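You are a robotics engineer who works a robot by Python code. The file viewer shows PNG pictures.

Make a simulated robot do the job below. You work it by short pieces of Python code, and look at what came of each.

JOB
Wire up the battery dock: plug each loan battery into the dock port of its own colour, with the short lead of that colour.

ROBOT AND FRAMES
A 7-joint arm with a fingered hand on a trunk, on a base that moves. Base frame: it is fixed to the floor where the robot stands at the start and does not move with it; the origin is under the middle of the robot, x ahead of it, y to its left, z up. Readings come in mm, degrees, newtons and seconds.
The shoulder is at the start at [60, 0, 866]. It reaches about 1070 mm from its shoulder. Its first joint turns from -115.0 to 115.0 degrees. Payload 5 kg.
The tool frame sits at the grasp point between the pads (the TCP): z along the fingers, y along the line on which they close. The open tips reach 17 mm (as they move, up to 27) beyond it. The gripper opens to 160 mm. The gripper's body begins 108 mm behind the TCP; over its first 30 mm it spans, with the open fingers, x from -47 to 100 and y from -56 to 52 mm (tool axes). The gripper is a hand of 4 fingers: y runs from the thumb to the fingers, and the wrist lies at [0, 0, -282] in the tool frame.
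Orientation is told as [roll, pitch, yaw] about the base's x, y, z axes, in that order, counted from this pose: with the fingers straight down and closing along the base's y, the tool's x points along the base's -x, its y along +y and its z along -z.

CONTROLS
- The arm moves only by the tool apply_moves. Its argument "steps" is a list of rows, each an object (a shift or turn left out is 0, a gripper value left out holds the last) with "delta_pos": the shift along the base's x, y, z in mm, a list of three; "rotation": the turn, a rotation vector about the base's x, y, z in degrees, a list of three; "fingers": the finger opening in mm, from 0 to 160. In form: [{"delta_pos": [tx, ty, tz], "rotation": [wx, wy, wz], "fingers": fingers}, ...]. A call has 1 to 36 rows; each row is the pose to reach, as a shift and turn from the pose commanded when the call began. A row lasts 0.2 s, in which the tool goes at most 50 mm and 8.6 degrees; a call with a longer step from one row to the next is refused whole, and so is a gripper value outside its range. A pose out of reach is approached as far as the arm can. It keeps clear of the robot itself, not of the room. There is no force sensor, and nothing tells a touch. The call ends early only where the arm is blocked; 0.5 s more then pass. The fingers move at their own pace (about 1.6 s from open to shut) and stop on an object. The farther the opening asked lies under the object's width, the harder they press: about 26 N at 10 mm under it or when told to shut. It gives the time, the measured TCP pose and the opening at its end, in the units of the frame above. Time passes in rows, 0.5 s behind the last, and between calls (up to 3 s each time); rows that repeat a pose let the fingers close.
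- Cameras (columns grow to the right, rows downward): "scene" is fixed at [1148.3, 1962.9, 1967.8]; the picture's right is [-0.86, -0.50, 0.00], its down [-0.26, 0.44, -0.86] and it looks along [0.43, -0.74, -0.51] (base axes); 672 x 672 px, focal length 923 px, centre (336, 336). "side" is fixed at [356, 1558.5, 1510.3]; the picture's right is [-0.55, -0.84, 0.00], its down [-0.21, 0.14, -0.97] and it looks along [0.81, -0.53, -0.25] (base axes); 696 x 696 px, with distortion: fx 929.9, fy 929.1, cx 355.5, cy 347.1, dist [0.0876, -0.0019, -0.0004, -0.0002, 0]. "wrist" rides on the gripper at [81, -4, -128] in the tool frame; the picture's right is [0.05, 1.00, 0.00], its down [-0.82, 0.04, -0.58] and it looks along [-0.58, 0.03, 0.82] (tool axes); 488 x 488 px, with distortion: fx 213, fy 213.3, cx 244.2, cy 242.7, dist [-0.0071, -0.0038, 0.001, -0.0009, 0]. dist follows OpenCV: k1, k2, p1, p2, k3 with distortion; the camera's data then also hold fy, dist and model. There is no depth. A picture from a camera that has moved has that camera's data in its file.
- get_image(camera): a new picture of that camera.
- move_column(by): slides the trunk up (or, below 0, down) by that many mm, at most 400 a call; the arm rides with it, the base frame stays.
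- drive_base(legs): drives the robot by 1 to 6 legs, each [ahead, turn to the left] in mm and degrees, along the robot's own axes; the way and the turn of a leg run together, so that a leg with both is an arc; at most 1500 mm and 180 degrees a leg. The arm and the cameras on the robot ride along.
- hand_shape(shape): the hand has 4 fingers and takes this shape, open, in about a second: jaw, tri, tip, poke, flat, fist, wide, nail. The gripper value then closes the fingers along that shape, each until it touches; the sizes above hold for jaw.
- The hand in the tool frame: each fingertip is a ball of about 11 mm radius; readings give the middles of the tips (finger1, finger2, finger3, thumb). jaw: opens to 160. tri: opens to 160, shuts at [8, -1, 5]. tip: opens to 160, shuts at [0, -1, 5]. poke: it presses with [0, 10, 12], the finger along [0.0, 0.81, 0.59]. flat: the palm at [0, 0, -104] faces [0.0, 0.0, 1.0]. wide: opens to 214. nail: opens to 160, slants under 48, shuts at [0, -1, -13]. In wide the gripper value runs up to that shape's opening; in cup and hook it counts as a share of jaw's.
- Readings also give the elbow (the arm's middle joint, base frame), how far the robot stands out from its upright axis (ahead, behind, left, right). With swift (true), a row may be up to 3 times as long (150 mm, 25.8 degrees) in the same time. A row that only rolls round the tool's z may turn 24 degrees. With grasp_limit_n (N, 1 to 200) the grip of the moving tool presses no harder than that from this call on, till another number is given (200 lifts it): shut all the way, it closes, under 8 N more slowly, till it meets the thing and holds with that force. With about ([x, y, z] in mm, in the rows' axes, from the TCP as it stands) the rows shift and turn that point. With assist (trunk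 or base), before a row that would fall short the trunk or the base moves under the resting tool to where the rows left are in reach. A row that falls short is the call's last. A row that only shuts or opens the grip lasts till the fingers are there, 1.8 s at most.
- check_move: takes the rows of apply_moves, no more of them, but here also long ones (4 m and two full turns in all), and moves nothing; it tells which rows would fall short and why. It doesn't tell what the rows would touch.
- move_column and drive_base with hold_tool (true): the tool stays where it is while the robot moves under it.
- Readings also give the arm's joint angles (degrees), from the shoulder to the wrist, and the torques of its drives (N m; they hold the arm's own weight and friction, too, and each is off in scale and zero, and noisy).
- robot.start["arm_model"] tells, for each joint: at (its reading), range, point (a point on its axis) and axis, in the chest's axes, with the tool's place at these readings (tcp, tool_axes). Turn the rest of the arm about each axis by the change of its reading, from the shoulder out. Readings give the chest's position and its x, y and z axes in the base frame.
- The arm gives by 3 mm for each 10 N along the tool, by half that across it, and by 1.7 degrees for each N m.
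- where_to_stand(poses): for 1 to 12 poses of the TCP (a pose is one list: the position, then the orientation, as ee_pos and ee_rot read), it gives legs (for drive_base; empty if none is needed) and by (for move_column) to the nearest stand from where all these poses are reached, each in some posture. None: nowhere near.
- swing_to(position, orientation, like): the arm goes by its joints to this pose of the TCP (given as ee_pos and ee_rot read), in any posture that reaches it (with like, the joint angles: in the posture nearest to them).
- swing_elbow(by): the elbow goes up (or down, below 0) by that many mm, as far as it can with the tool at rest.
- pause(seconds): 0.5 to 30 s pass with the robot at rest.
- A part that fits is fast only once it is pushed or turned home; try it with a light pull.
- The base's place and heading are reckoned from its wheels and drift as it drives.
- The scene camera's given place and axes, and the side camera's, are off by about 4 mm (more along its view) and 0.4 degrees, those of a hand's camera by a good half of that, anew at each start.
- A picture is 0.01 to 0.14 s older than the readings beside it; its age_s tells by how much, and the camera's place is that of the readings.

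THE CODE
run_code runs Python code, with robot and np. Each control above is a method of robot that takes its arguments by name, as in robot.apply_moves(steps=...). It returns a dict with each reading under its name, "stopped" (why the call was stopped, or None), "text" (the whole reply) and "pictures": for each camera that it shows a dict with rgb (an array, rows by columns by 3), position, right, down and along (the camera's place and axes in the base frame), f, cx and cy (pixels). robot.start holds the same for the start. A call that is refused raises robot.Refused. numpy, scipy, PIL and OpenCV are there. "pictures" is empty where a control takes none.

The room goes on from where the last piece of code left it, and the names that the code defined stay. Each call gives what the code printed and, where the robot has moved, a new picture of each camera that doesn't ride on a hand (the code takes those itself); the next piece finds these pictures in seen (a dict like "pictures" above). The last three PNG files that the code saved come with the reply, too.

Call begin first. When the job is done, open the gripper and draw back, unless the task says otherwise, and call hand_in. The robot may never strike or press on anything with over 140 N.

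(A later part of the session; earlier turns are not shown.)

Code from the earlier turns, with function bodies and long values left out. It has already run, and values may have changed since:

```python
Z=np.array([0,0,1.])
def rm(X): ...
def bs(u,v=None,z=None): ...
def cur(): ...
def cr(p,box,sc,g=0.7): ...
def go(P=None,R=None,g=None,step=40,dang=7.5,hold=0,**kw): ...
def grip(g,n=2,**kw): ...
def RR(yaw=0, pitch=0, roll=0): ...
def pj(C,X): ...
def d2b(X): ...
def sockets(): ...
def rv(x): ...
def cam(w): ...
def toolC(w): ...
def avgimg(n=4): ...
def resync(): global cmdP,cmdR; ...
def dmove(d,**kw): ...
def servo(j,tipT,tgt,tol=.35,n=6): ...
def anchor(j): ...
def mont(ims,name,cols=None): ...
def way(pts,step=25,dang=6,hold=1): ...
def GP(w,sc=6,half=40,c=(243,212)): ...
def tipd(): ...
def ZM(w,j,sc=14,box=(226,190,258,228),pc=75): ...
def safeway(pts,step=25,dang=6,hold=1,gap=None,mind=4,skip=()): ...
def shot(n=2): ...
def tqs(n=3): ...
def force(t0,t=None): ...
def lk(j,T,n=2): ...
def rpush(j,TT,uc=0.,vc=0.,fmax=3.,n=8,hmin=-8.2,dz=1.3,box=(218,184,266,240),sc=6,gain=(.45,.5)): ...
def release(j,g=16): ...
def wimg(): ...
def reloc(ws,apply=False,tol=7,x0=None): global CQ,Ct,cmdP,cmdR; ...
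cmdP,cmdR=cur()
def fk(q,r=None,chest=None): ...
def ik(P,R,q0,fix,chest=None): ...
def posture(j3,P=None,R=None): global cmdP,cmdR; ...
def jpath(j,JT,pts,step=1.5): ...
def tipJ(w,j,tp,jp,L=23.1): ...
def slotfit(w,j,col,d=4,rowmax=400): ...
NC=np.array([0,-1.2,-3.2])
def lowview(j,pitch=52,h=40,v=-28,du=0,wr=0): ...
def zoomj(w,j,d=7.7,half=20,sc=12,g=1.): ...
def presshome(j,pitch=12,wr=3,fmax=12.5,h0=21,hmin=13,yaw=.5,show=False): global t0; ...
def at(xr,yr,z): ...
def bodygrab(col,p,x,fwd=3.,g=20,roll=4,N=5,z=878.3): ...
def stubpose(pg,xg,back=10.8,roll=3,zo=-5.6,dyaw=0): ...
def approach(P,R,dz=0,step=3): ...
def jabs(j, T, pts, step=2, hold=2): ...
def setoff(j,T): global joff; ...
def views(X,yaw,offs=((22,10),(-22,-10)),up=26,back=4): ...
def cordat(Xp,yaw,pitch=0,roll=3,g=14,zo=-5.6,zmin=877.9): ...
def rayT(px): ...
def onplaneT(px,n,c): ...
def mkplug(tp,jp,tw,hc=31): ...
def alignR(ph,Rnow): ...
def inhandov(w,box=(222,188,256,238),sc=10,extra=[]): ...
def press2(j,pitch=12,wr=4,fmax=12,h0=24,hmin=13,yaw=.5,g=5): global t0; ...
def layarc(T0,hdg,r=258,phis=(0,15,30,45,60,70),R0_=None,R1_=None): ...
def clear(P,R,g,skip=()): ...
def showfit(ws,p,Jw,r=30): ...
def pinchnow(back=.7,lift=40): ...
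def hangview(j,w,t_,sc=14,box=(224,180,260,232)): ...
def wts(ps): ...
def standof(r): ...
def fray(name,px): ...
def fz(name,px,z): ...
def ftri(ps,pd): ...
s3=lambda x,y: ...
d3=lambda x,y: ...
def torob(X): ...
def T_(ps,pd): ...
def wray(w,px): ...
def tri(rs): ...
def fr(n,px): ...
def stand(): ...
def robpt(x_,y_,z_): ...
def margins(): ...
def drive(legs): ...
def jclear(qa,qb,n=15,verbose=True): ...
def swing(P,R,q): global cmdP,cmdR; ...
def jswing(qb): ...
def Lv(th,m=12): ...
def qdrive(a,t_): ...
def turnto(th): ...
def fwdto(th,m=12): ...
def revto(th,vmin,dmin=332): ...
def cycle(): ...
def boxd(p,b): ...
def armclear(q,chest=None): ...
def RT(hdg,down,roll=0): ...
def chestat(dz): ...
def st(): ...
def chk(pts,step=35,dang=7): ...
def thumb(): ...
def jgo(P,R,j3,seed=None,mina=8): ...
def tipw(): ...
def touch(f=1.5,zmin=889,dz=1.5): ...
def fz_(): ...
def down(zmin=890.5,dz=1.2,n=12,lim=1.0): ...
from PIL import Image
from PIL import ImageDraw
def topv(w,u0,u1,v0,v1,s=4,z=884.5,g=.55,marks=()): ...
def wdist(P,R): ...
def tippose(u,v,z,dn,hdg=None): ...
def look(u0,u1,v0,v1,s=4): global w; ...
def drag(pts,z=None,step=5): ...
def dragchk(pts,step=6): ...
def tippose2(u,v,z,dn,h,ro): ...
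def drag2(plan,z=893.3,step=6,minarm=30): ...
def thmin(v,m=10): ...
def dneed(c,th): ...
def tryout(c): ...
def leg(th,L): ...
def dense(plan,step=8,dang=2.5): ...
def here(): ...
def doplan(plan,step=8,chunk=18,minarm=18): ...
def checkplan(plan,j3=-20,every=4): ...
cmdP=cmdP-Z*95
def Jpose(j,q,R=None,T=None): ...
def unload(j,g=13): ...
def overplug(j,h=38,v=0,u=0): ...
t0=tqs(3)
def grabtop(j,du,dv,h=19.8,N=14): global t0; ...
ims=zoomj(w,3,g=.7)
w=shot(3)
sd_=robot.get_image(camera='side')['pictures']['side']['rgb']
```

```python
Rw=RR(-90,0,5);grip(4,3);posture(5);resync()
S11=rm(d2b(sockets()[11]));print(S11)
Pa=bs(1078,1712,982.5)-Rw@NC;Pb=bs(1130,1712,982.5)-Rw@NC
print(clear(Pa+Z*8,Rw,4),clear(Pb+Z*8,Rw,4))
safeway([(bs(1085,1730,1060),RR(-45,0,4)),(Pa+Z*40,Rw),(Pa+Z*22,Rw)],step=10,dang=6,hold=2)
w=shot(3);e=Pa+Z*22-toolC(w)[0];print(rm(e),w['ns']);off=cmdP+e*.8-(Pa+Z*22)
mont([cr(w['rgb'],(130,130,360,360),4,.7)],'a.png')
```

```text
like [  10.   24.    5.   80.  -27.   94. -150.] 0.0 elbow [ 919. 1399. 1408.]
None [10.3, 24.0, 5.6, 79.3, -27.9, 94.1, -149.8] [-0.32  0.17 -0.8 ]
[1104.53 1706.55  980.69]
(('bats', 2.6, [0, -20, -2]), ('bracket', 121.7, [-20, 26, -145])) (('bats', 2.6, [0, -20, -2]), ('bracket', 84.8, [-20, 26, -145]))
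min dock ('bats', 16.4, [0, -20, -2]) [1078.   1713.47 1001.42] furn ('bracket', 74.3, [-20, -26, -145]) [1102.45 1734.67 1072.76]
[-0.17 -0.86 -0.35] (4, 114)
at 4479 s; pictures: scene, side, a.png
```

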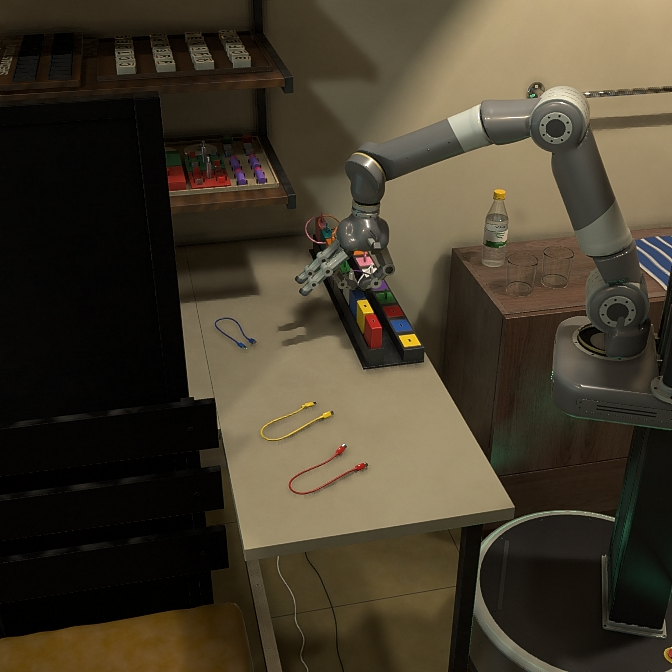

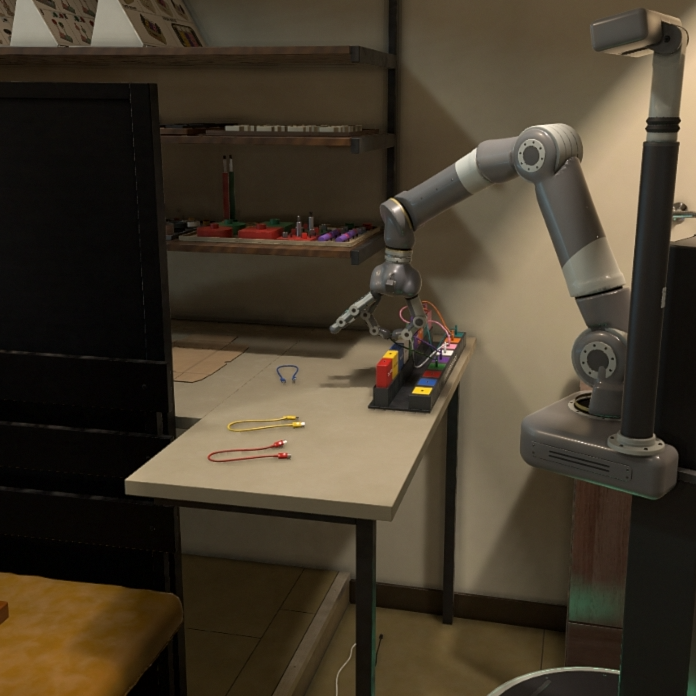

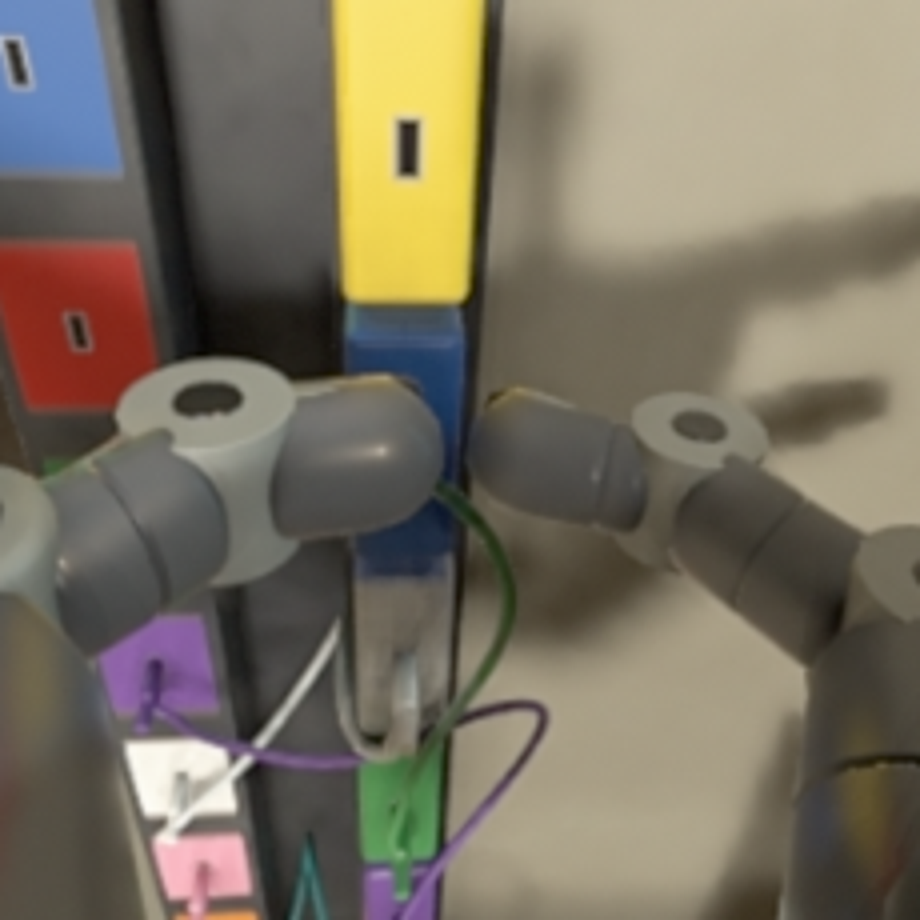

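```python
Pa=bs(1078,1710,984)-Rw@NC
t0=tqs(2);go(Pa+off,step=3,hold=1);print(force(t0),rm(cur()[0]+cmdR@NC));ims=[]
for u_ in (1100,1116,1130):
    go(bs(u_,1710,984)-Rw@NC+off,step=2.5,hold=2);F=force(t0);print(F,rm(cur()[0]+cmdR@NC));ims.append(cr(wimg()['rgb'],(160,190,320,370),4,.7))
    if np.abs(F).max()>3.5:break
mont(ims,'a.png')
```

```text
[ 0.16  0.43 -0.64] [1077.69 1709.72  984.69]
[ 0.66 -0.21 -0.02] [1100.4  1708.51  983.39]
[ 0.18 -0.66  0.93] [1116.35 1709.53  984.49]
[ 0.43 -0.26  0.75] [1129.45 1709.36  983.89]
at 4488 s; pictures: scene, side, a.png
```

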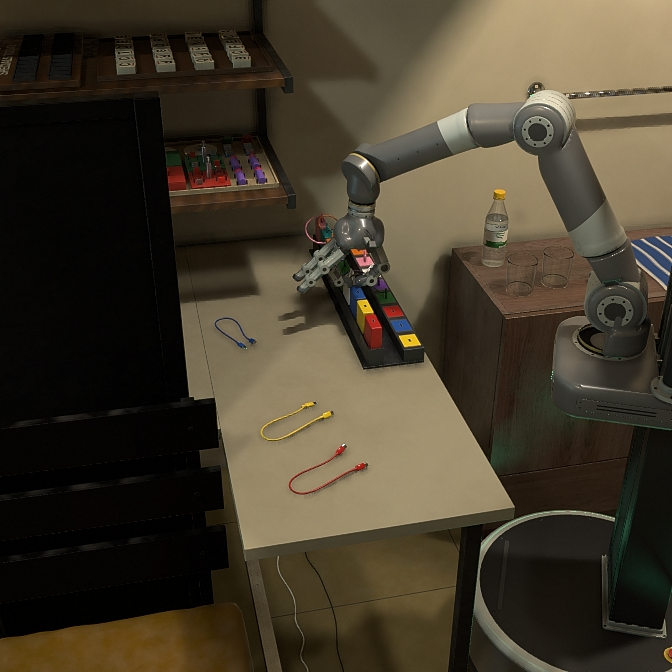

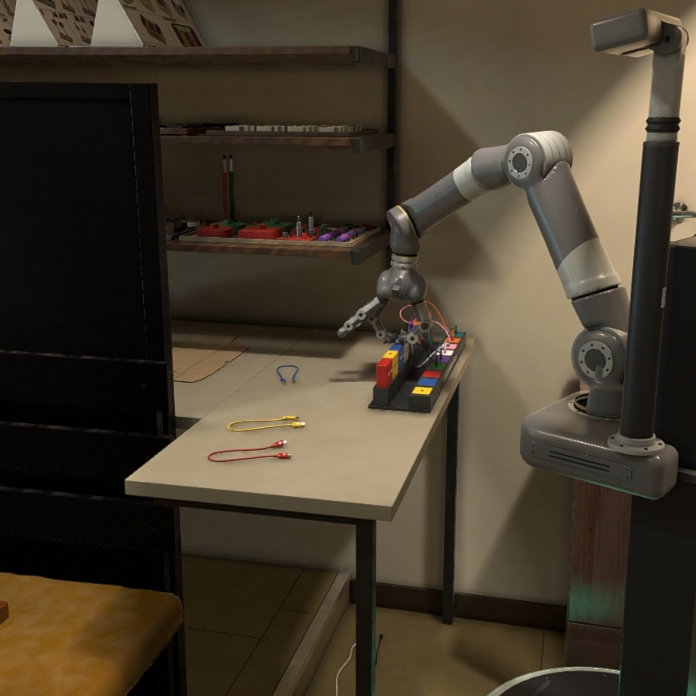

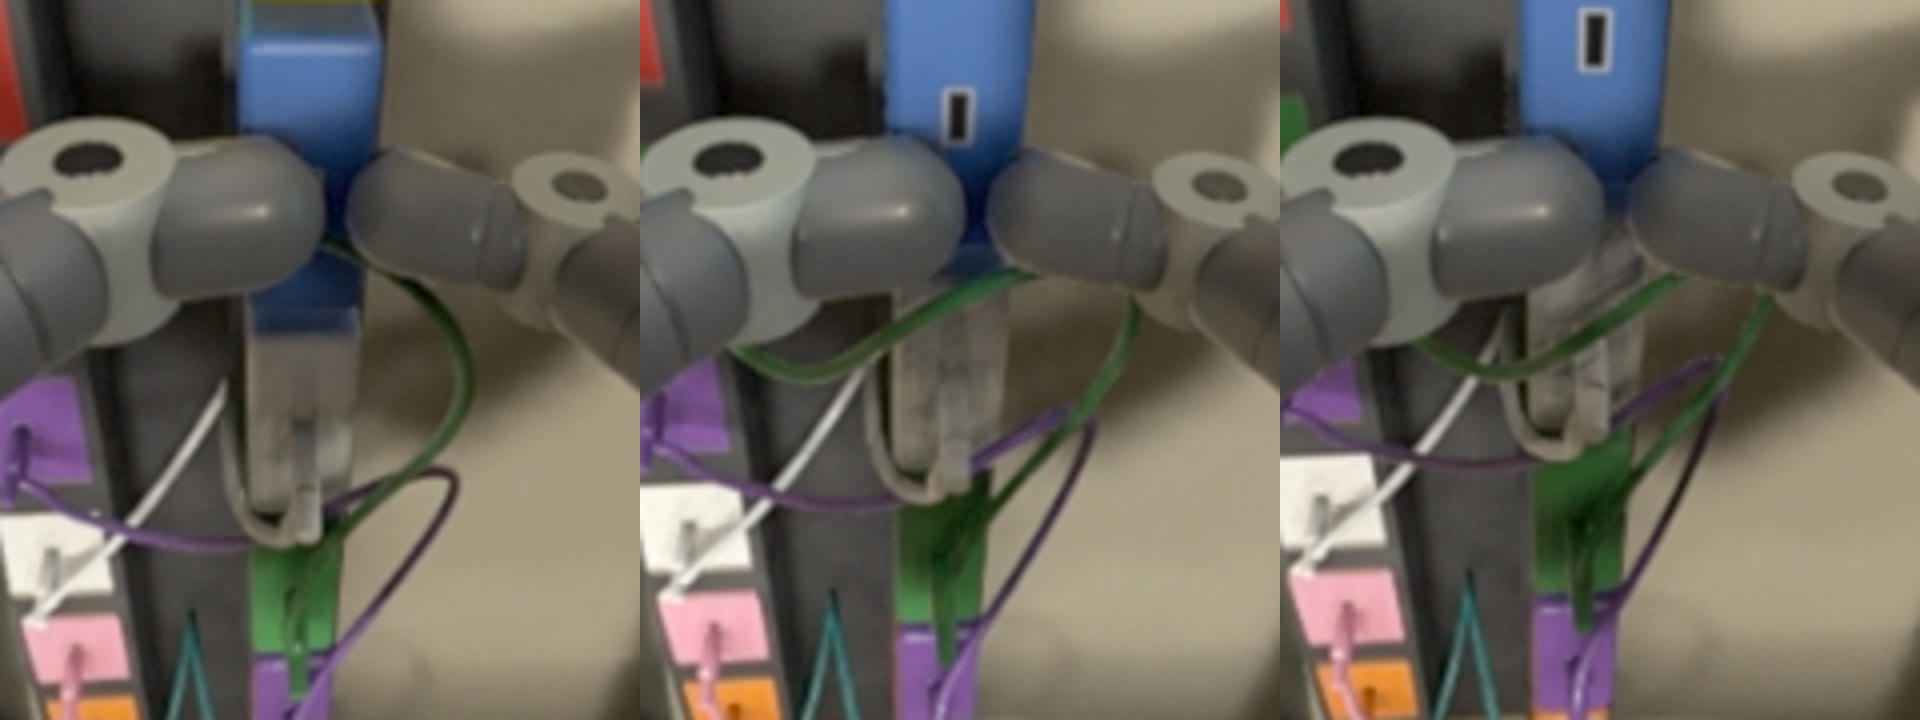

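```python
go(bs(1105,1708,988)-Rw@NC+off,step=3,hold=1);go(bs(1075,1708,1015)-Rw@NC+off,step=6,hold=4)
i0=cr(wimg()['rgb'],(150,170,330,370),4,.7)
safeway([(bs(1085,1730,1060),RR(-45,0,4)),(bs(1105,1735,1075),RR(.5,0,3))],step=15,dang=7,hold=2);w=shot(3)
mont([i0,cr(w['rgb'],(90,40,330,240),4,.7)],'a.png')
```

```text
min dock ('bats', 33.7, [0, -20, -2]) [1076.31 1711.82 1018.54] furn ('bracket', 72.2, [-20, -26, -145]) [1105. 1735. 1075.]
at 4496 s; pictures: scene, side, a.png
```

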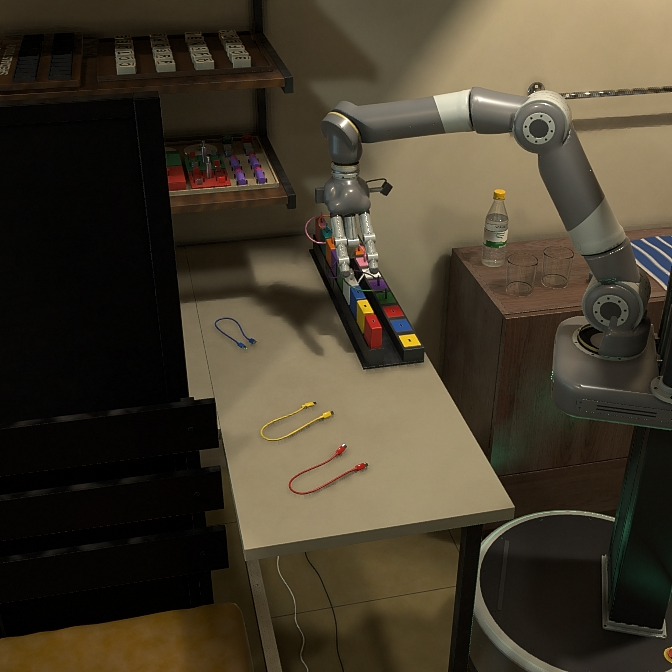

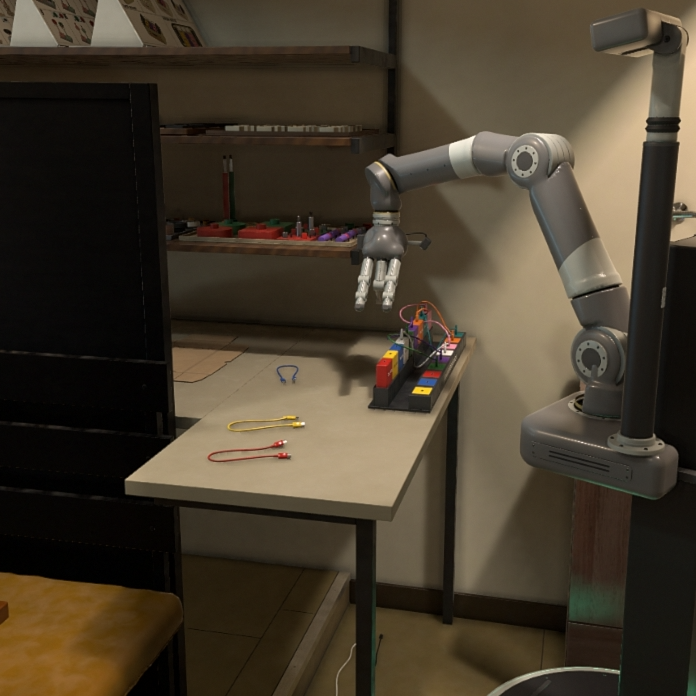

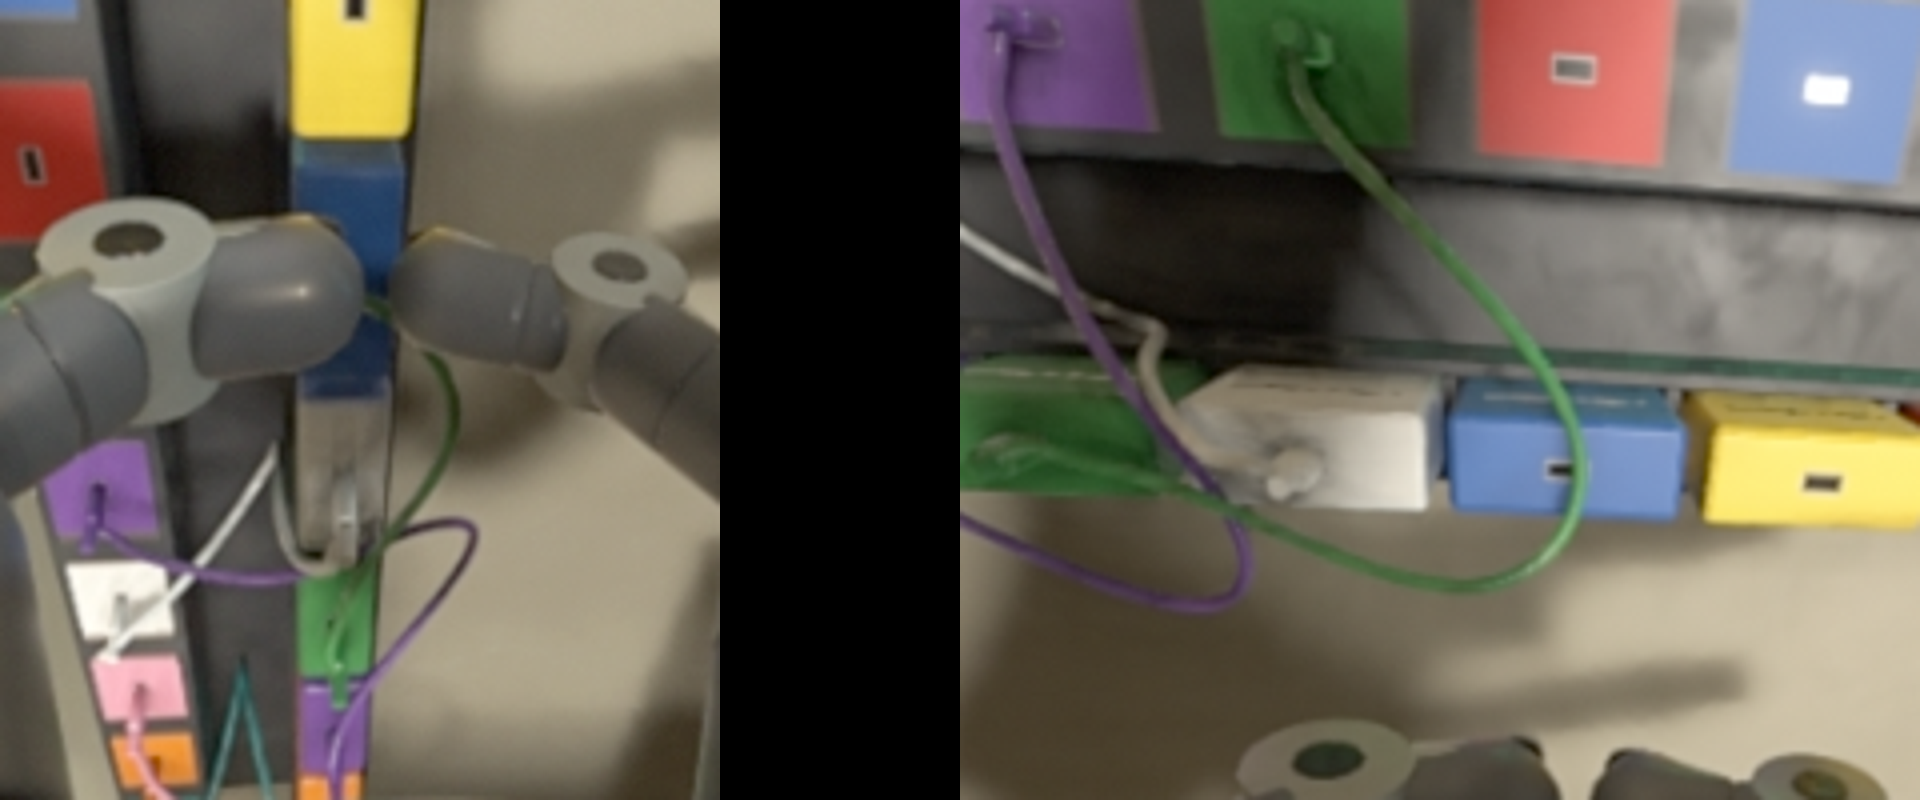

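```python
wtop=w
pix=np.array([(1545,370),(1575,440),(1578,490),(1560,545),(1520,578),(1470,586),(1400,575),(1300,542)],float);pix=np.c_[(pix[:,0]-960)/4+90-.5,pix[:,1]/4+40-.5]
from scipy.optimize import least_squares as lsq
def onplane(w,px,zf):
    f=lambda a:pj(cam(w),bs(a[0],a[1],zf(*a)))-px;a=lsq(f,[1120,1720.]).x;return np.array([*a,zf(*a)])
zf=lambda u,v:936+.0424*(u-1171)+.675*(v-1623)
CP=np.array([onplane(wtop,px,zf) for px in pix]);print(CP)
Rq=RR(-35,20,8);grip(24,3)
safeway([(bs(1100,1716,1030)-Rq@NC,Rq)],step=10,dang=5,hold=2);w=shot(3)
im=Image.fromarray(cr(w['rgb'],(150,130,330,330),5,.7));d=ImageDraw.Draw(im)
for X in CP:
    for dz,c_ in ((0,'red'),(-8,'yellow')):
        q=(pj(cam(w),bs(X[0],X[1],X[2]) if dz==0 else bs(*onplane(wtop,pj(cam(wtop),bs(*X)),lambda u,v:zf(u,v)+dz)))+.5-[150,130])*5;d.ellipse([q[0]-3,q[1]-3,q[0]+3,q[1]+3],fill=c_)
im.save('a.png')
```

```text
[[1110.97 1684.73  975.12]
 [1103.25 1698.43  984.04]
 [1102.21 1708.45  990.76]
 [1106.27 1719.64  998.49]
 [1115.8  1726.52 1003.54]
 [1127.76 1728.41 1005.32]
 [1144.38 1726.63 1004.82]
 [1167.71 1720.77 1001.85]]
min dock ('plug12', 36.3, [0, -42, -14]) [1099.25 1717.78 1027.18] furn ('bracket', 78.6, [-20, -26, -145]) [1104.36 1733.09 1069.69]
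at 4499 s; pictures: scene, side, a.png
```

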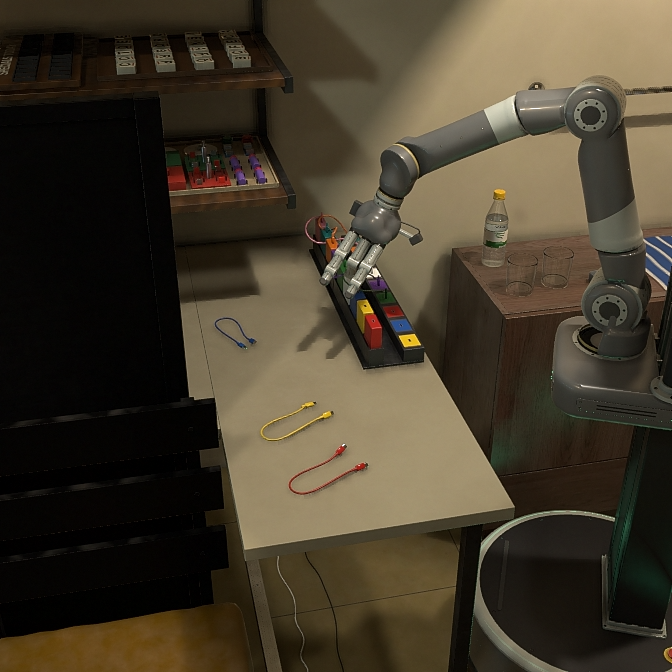

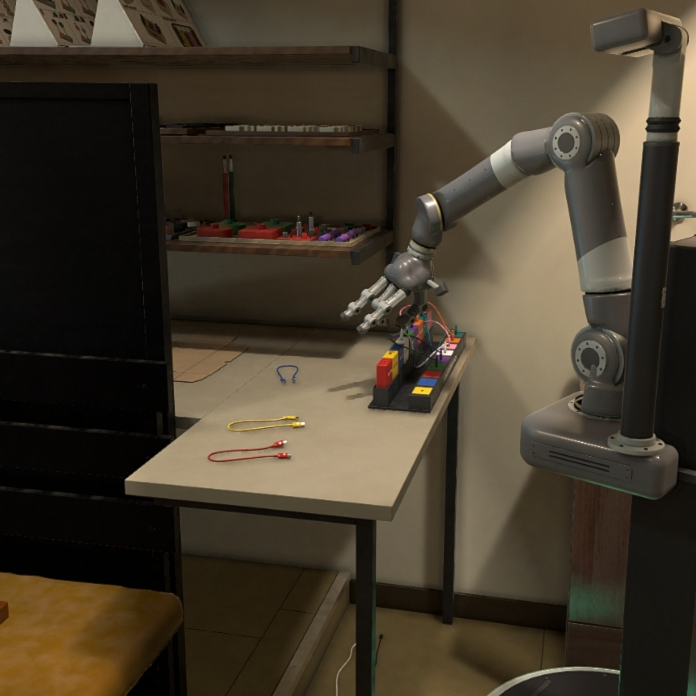

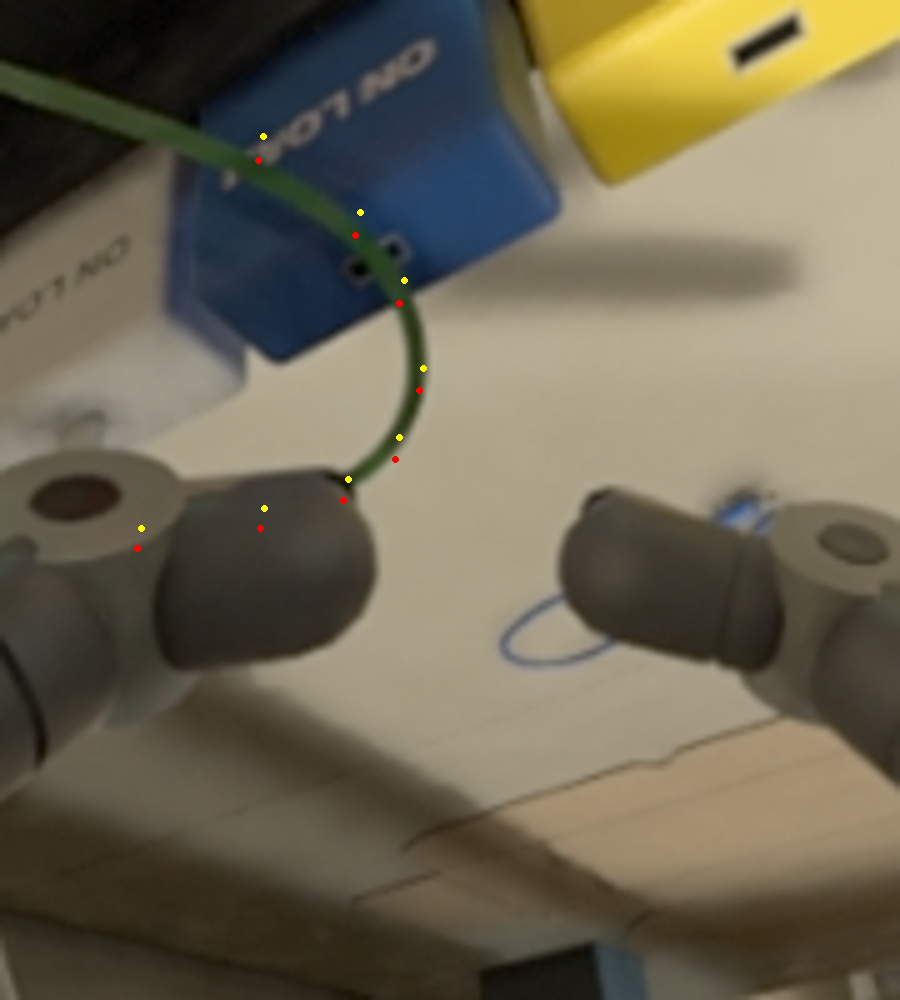

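```python
Aa,Bb=anchor(3),anchor(13);dch=(Bb-Aa)/np.linalg.norm(Bb-Aa)
Xq=bs(1105.5,1719,992);Cq=np.array([0,-1.,-8.5]);Rq=RR(-35,22,-6)
c0=Aa+dch*((Xq-Aa)@dch);r0=Xq-c0;up_=Z-dch*dch[2];up_/=np.linalg.norm(up_)
sg=np.sign(np.cross(r0,up_)@dch);ang0=np.degrees(np.arccos(r0@up_/np.linalg.norm(r0)));print(np.linalg.norm(r0),ang0)
arc=[(c0+rv(dch*sg*a)@r0*(1-.04*min(a/30,1))-R@Cq,R) for a in np.arange(10,ang0+46,10) for R in [RR(-35,22,-6+a*.25)]]
print([rm(P).round(0) for P,R in arc[::3]]);print(clear(Xq-Rq@Cq,Rq,24))
off=cmdP-toolC(w)[0]
safeway([(Xq-Rq@Cq+off+Z*14,Rq),(Xq-Rq@Cq+off,Rq)],step=4,dang=3,hold=2,mind=-3);ims=[GP(wimg(),4,55,(243,225))]
t0=tqs(2);grip(0,5,grasp_limit_n=4);print(tipd(),force(t0));ims.append(GP(wimg(),4,55,(243,225)))
way([(P+off,R) for P,R in arc[:2]],step=5,hold=1);print(tipd(),force(t0));ims.append(GP(wimg(),4,55,(243,225)));mont(ims,'a.png')
```

```text
114.96389415873624 74.22315418759987
[array([1108., 1710., 1000.]), array([1126., 1670., 1037.]), array([1163., 1630., 1053.]), array([1209., 1600., 1044.])]
(('bats', 3.5, [0, -30, -2]), ('bracket', 140.7, [-52, 0, -137]))
min dock ('bats', 2.7, [0, -29, -2]) [1106.95 1721.92  983.35] furn ('bracket', 136.4, [-52, 0, -137]) [1100.21 1718.3  1023.45]
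22.299999999999997 [0.11 0.24 0.04]
22.299999999999997 [ 0.55  1.06 -1.93]
at 4507 s; pictures: scene, side, a.png
```

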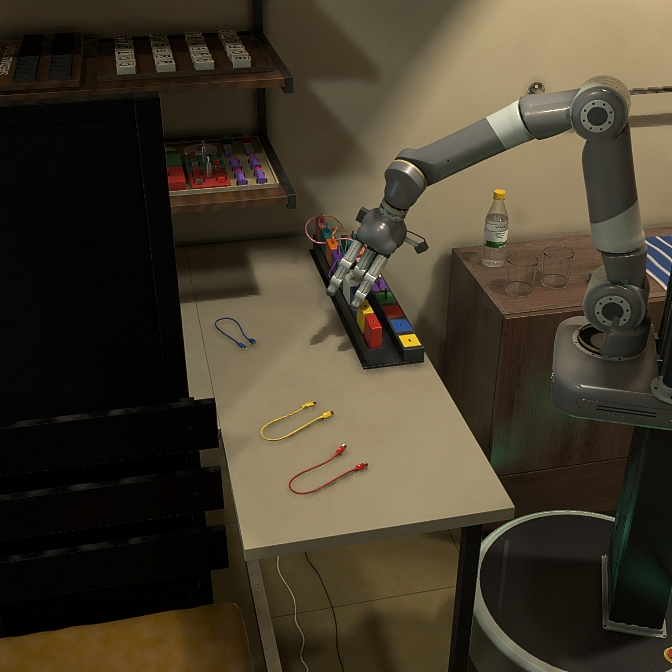

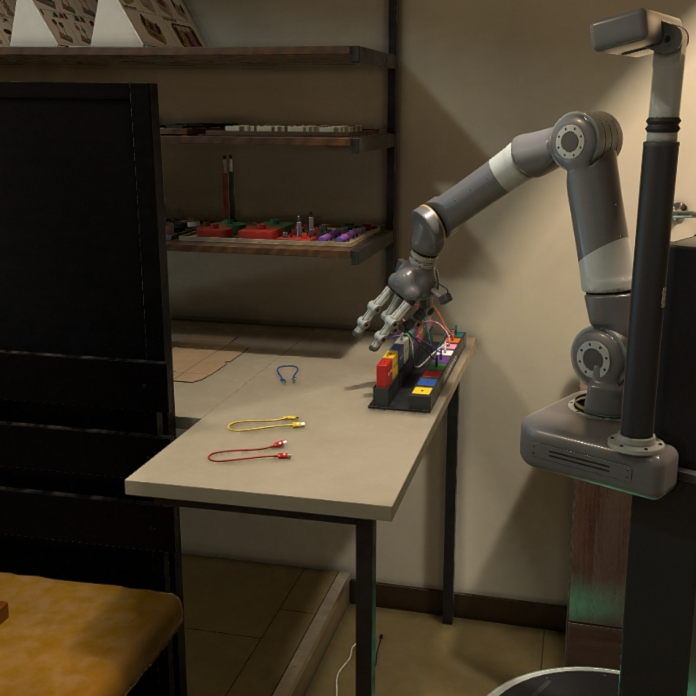

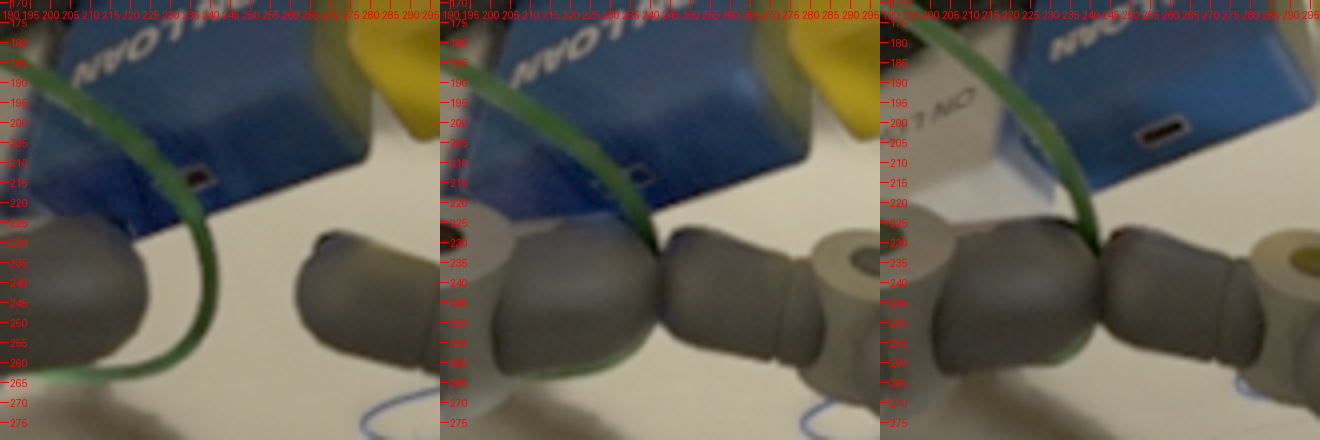

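```python
ims=[]
for k in range(2,len(arc),2):
    t0=tqs(1);safeway([(P+off,R) for P,R in arc[k:k+2]],step=5,hold=1,mind=2);F=force(t0);print(k,tipd(),F)
    ims.append(cr(robot.get_image(camera='side')['pictures']['side']['rgb'],(370,280,480,400),3.5,.8))
    if np.abs(F[:2]).max()>3.5:break
st();mont(ims,'a.png');Image.fromarray(cr(wimg()['rgb'],(60,60,420,420),2.5,.7)).save('b.png')
```

```text
min dock ('bats', 9.7, [30, 100, 4]) [1113.45 1693.57 1016.16] furn ('bracket', 152.5, [-52, 0, -137]) [1113.45 1693.57 1016.16]
2 22.299999999999997 [-0.43  1.27 -1.07]
min dock ('bats', 38.4, [30, 100, 4]) [1128.73 1666.36 1037.86] furn ('bracket', 166.8, [-52, 0, -137]) [1128.73 1666.36 1037.86]
4 22.299999999999997 [-0.8   0.75  0.22]
min dock ('bats', 63.4, [30, 100, 4]) [1151.97 1639.54 1050.37] furn ('bracket', 173.3, [-30, 110, -25]) [1177.3  1618.58 1052.35]
6 22.299999999999997 [-1.44 -0.41  2.11]
min dock ('plug12', 81.8, [-30, 100, 4]) [1208.99 1600.38 1043.53] furn ('bracket', 171.0, [-30, 124, -14]) [1208.99 1600.38 1043.53]
8 22.299999999999997 [-1.87 -1.08  2.51]
min dock ('plug12', 74.9, [-30, 100, 4]) [1239.7  1590.33 1024.32] furn ('bracket', 170.8, [-30, 124, -14]) [1216.85 1597.31 1039.32]
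10 22.299999999999997 [-1.24 -1.    2.54]
[  35.    17.    -6.6  103.4   19.5   71.7 -166.6] elbow [ 944. 1310. 1428.] arm (np.float64(134.8), 'wrist', 'cords') chest 1069.1
at 4517 s; pictures: scene, side, a.png, b.png
```

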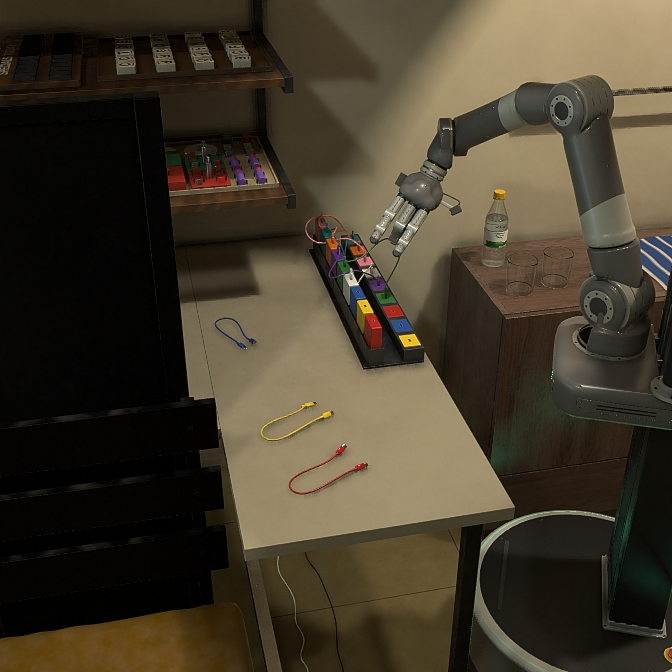

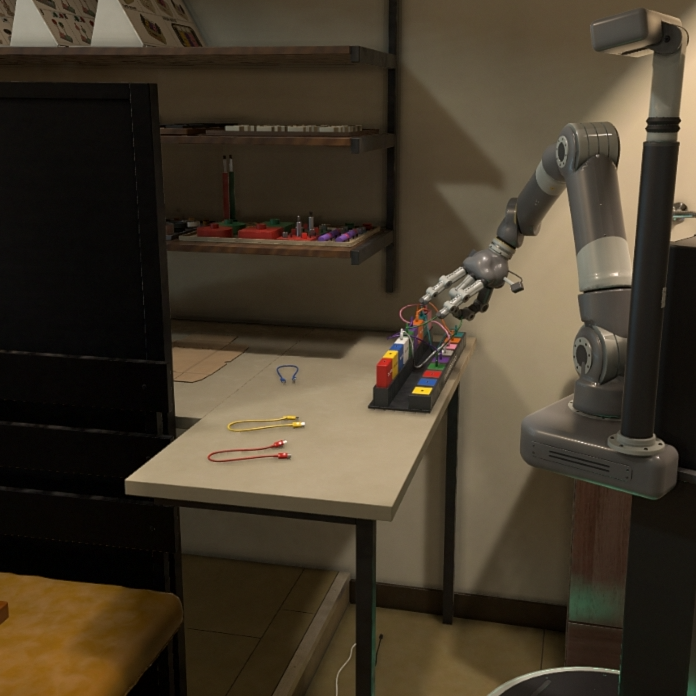

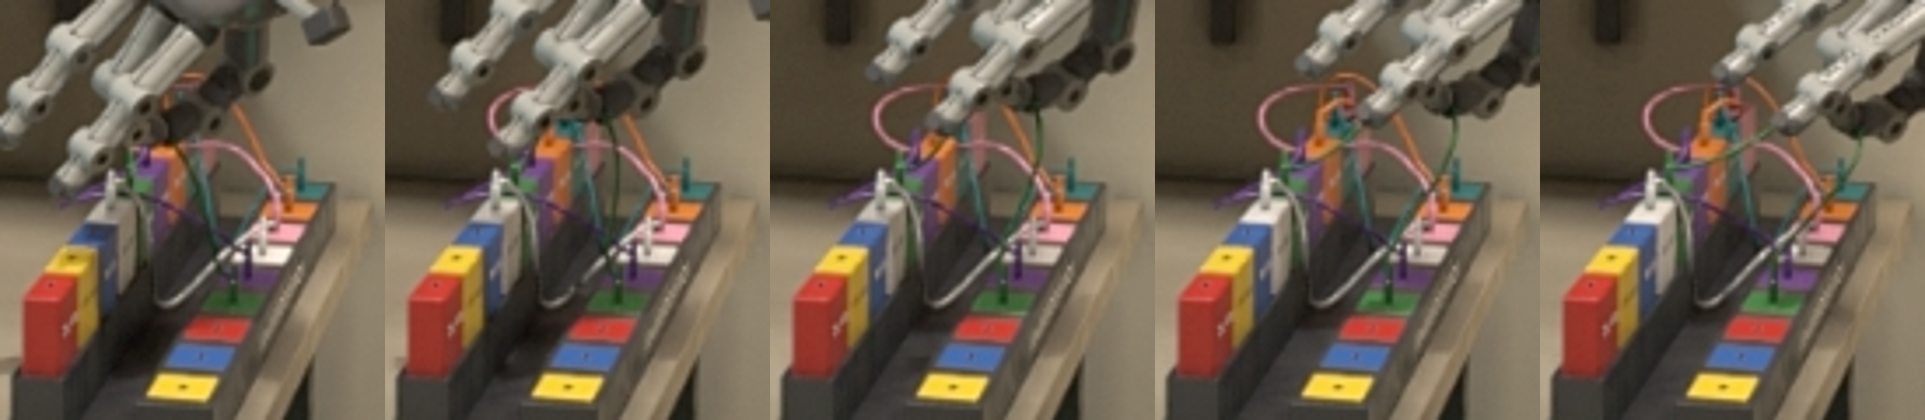

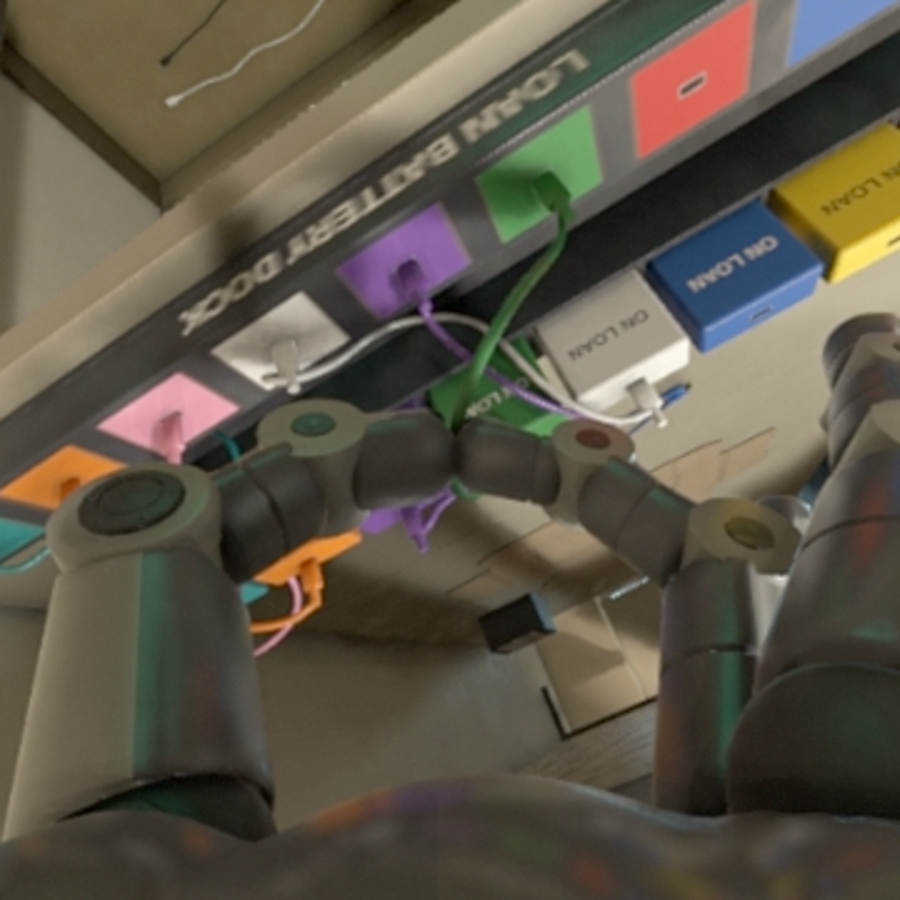

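```python
grip(30,4,grasp_limit_n=200)
go(cmdP-cmdR[:,2]*25+Z*8,step=4,hold=2);go(cmdP+Z*35,step=8,hold=2)
safeway([(bs(1150,1690,1095),RR(-15,12,8)),(bs(1130,1730,1085),RR(-10,0,3))],step=15,dang=5,hold=2);w=shot(3);st()
sd_=robot.get_image(camera='side')['pictures']['side']['rgb']
mont([cr(w['rgb'],(20,0,340,260),3.3,.7),cr(sd_,(350,290,490,420),6.3,.8)],'a.png')
```

```text
min dock ('plug12', 83.3, [0, -33, -2]) [1130. 1730. 1085.] furn ('bracket', 61.0, [-20, -26, -145]) [1130. 1730. 1085.]
[   7.4   24.5   -1.9   76.8  -25.4   95.6 -144. ] elbow [ 919. 1404. 1404.] arm (np.float64(76.7), 'wrist', 'bracket') chest 1068.4
at 4527 s; pictures: scene, side, a.png
```

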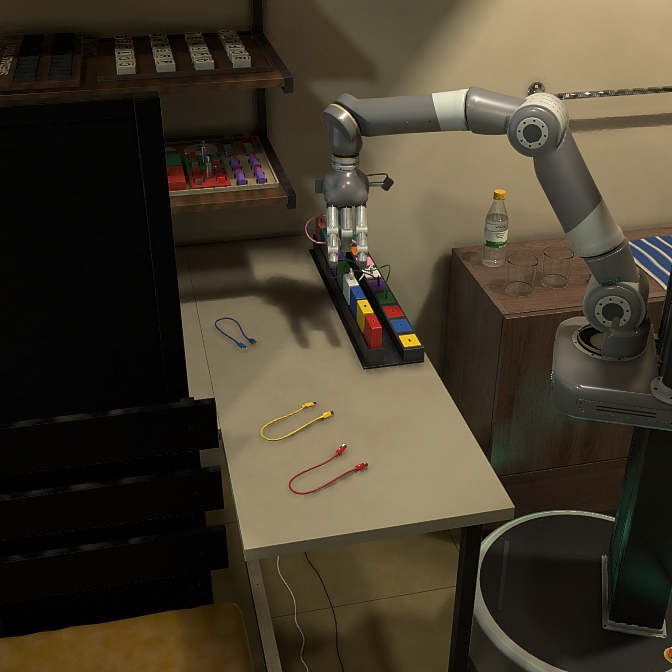

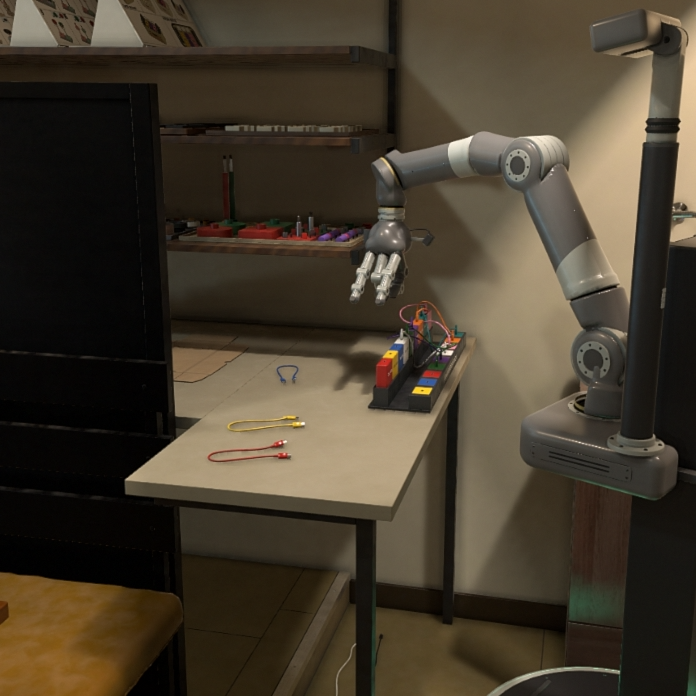

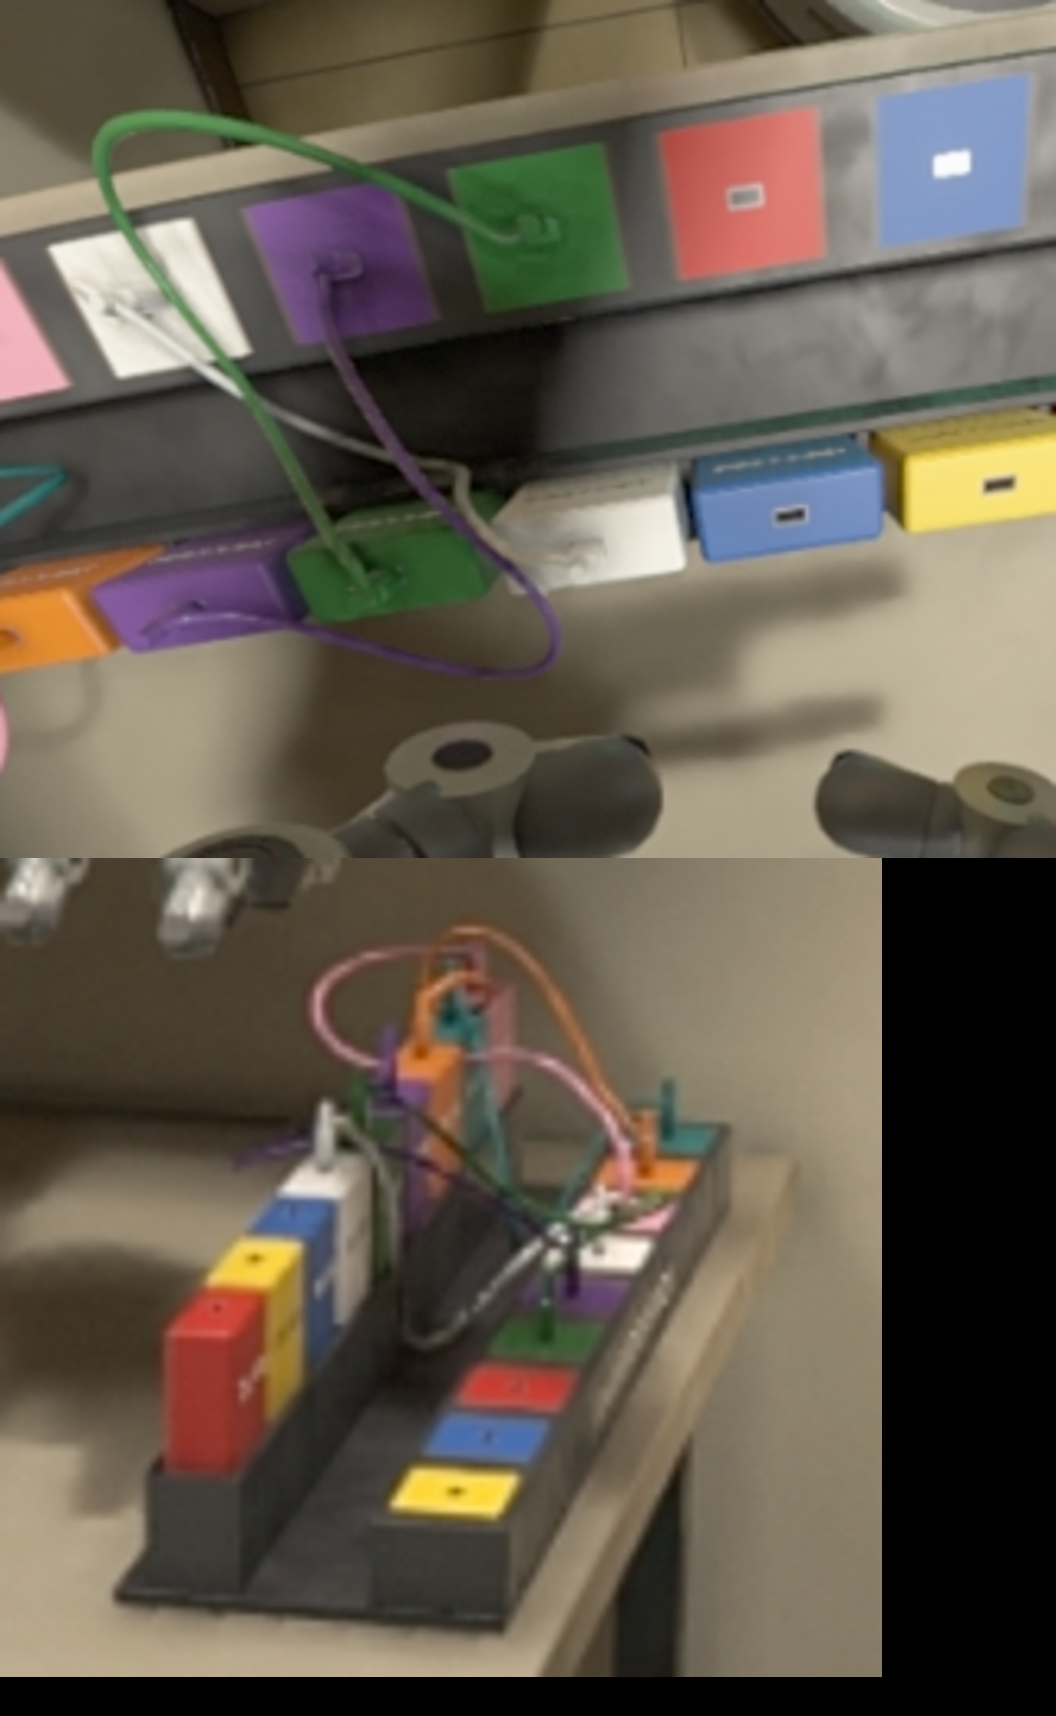

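```python
grip(20,2)
safeway([(bs(1080,1830,1050),RR(-30,3,3)),(bs(1105,1955,945),RR(-60,12,3))],step=20,dang=6,hold=2);st()
w=avgimg(3)
mont([topv(w,1040,1240,1890,2060,s=4.6,g=.8),cr(w['rgb'],(140,80,350,290),4,.8)],'a.png')
```

```text
min dock ('plug12', 82.5, [0, -41, -13]) [1121.67 1746.67 1079.17] furn ('bracket', 53.5, [-20, -26, -145]) [1113.33 1763.33 1073.33]
[ -9.9  51.8 -10.3  52.8 -18.4  76.1 -73.9] elbow [ 906. 1553. 1276.] arm (np.float64(103.1), 'wrist', 'shelf') chest 1068.4
at 4532 s; pictures: scene, side, a.png
```

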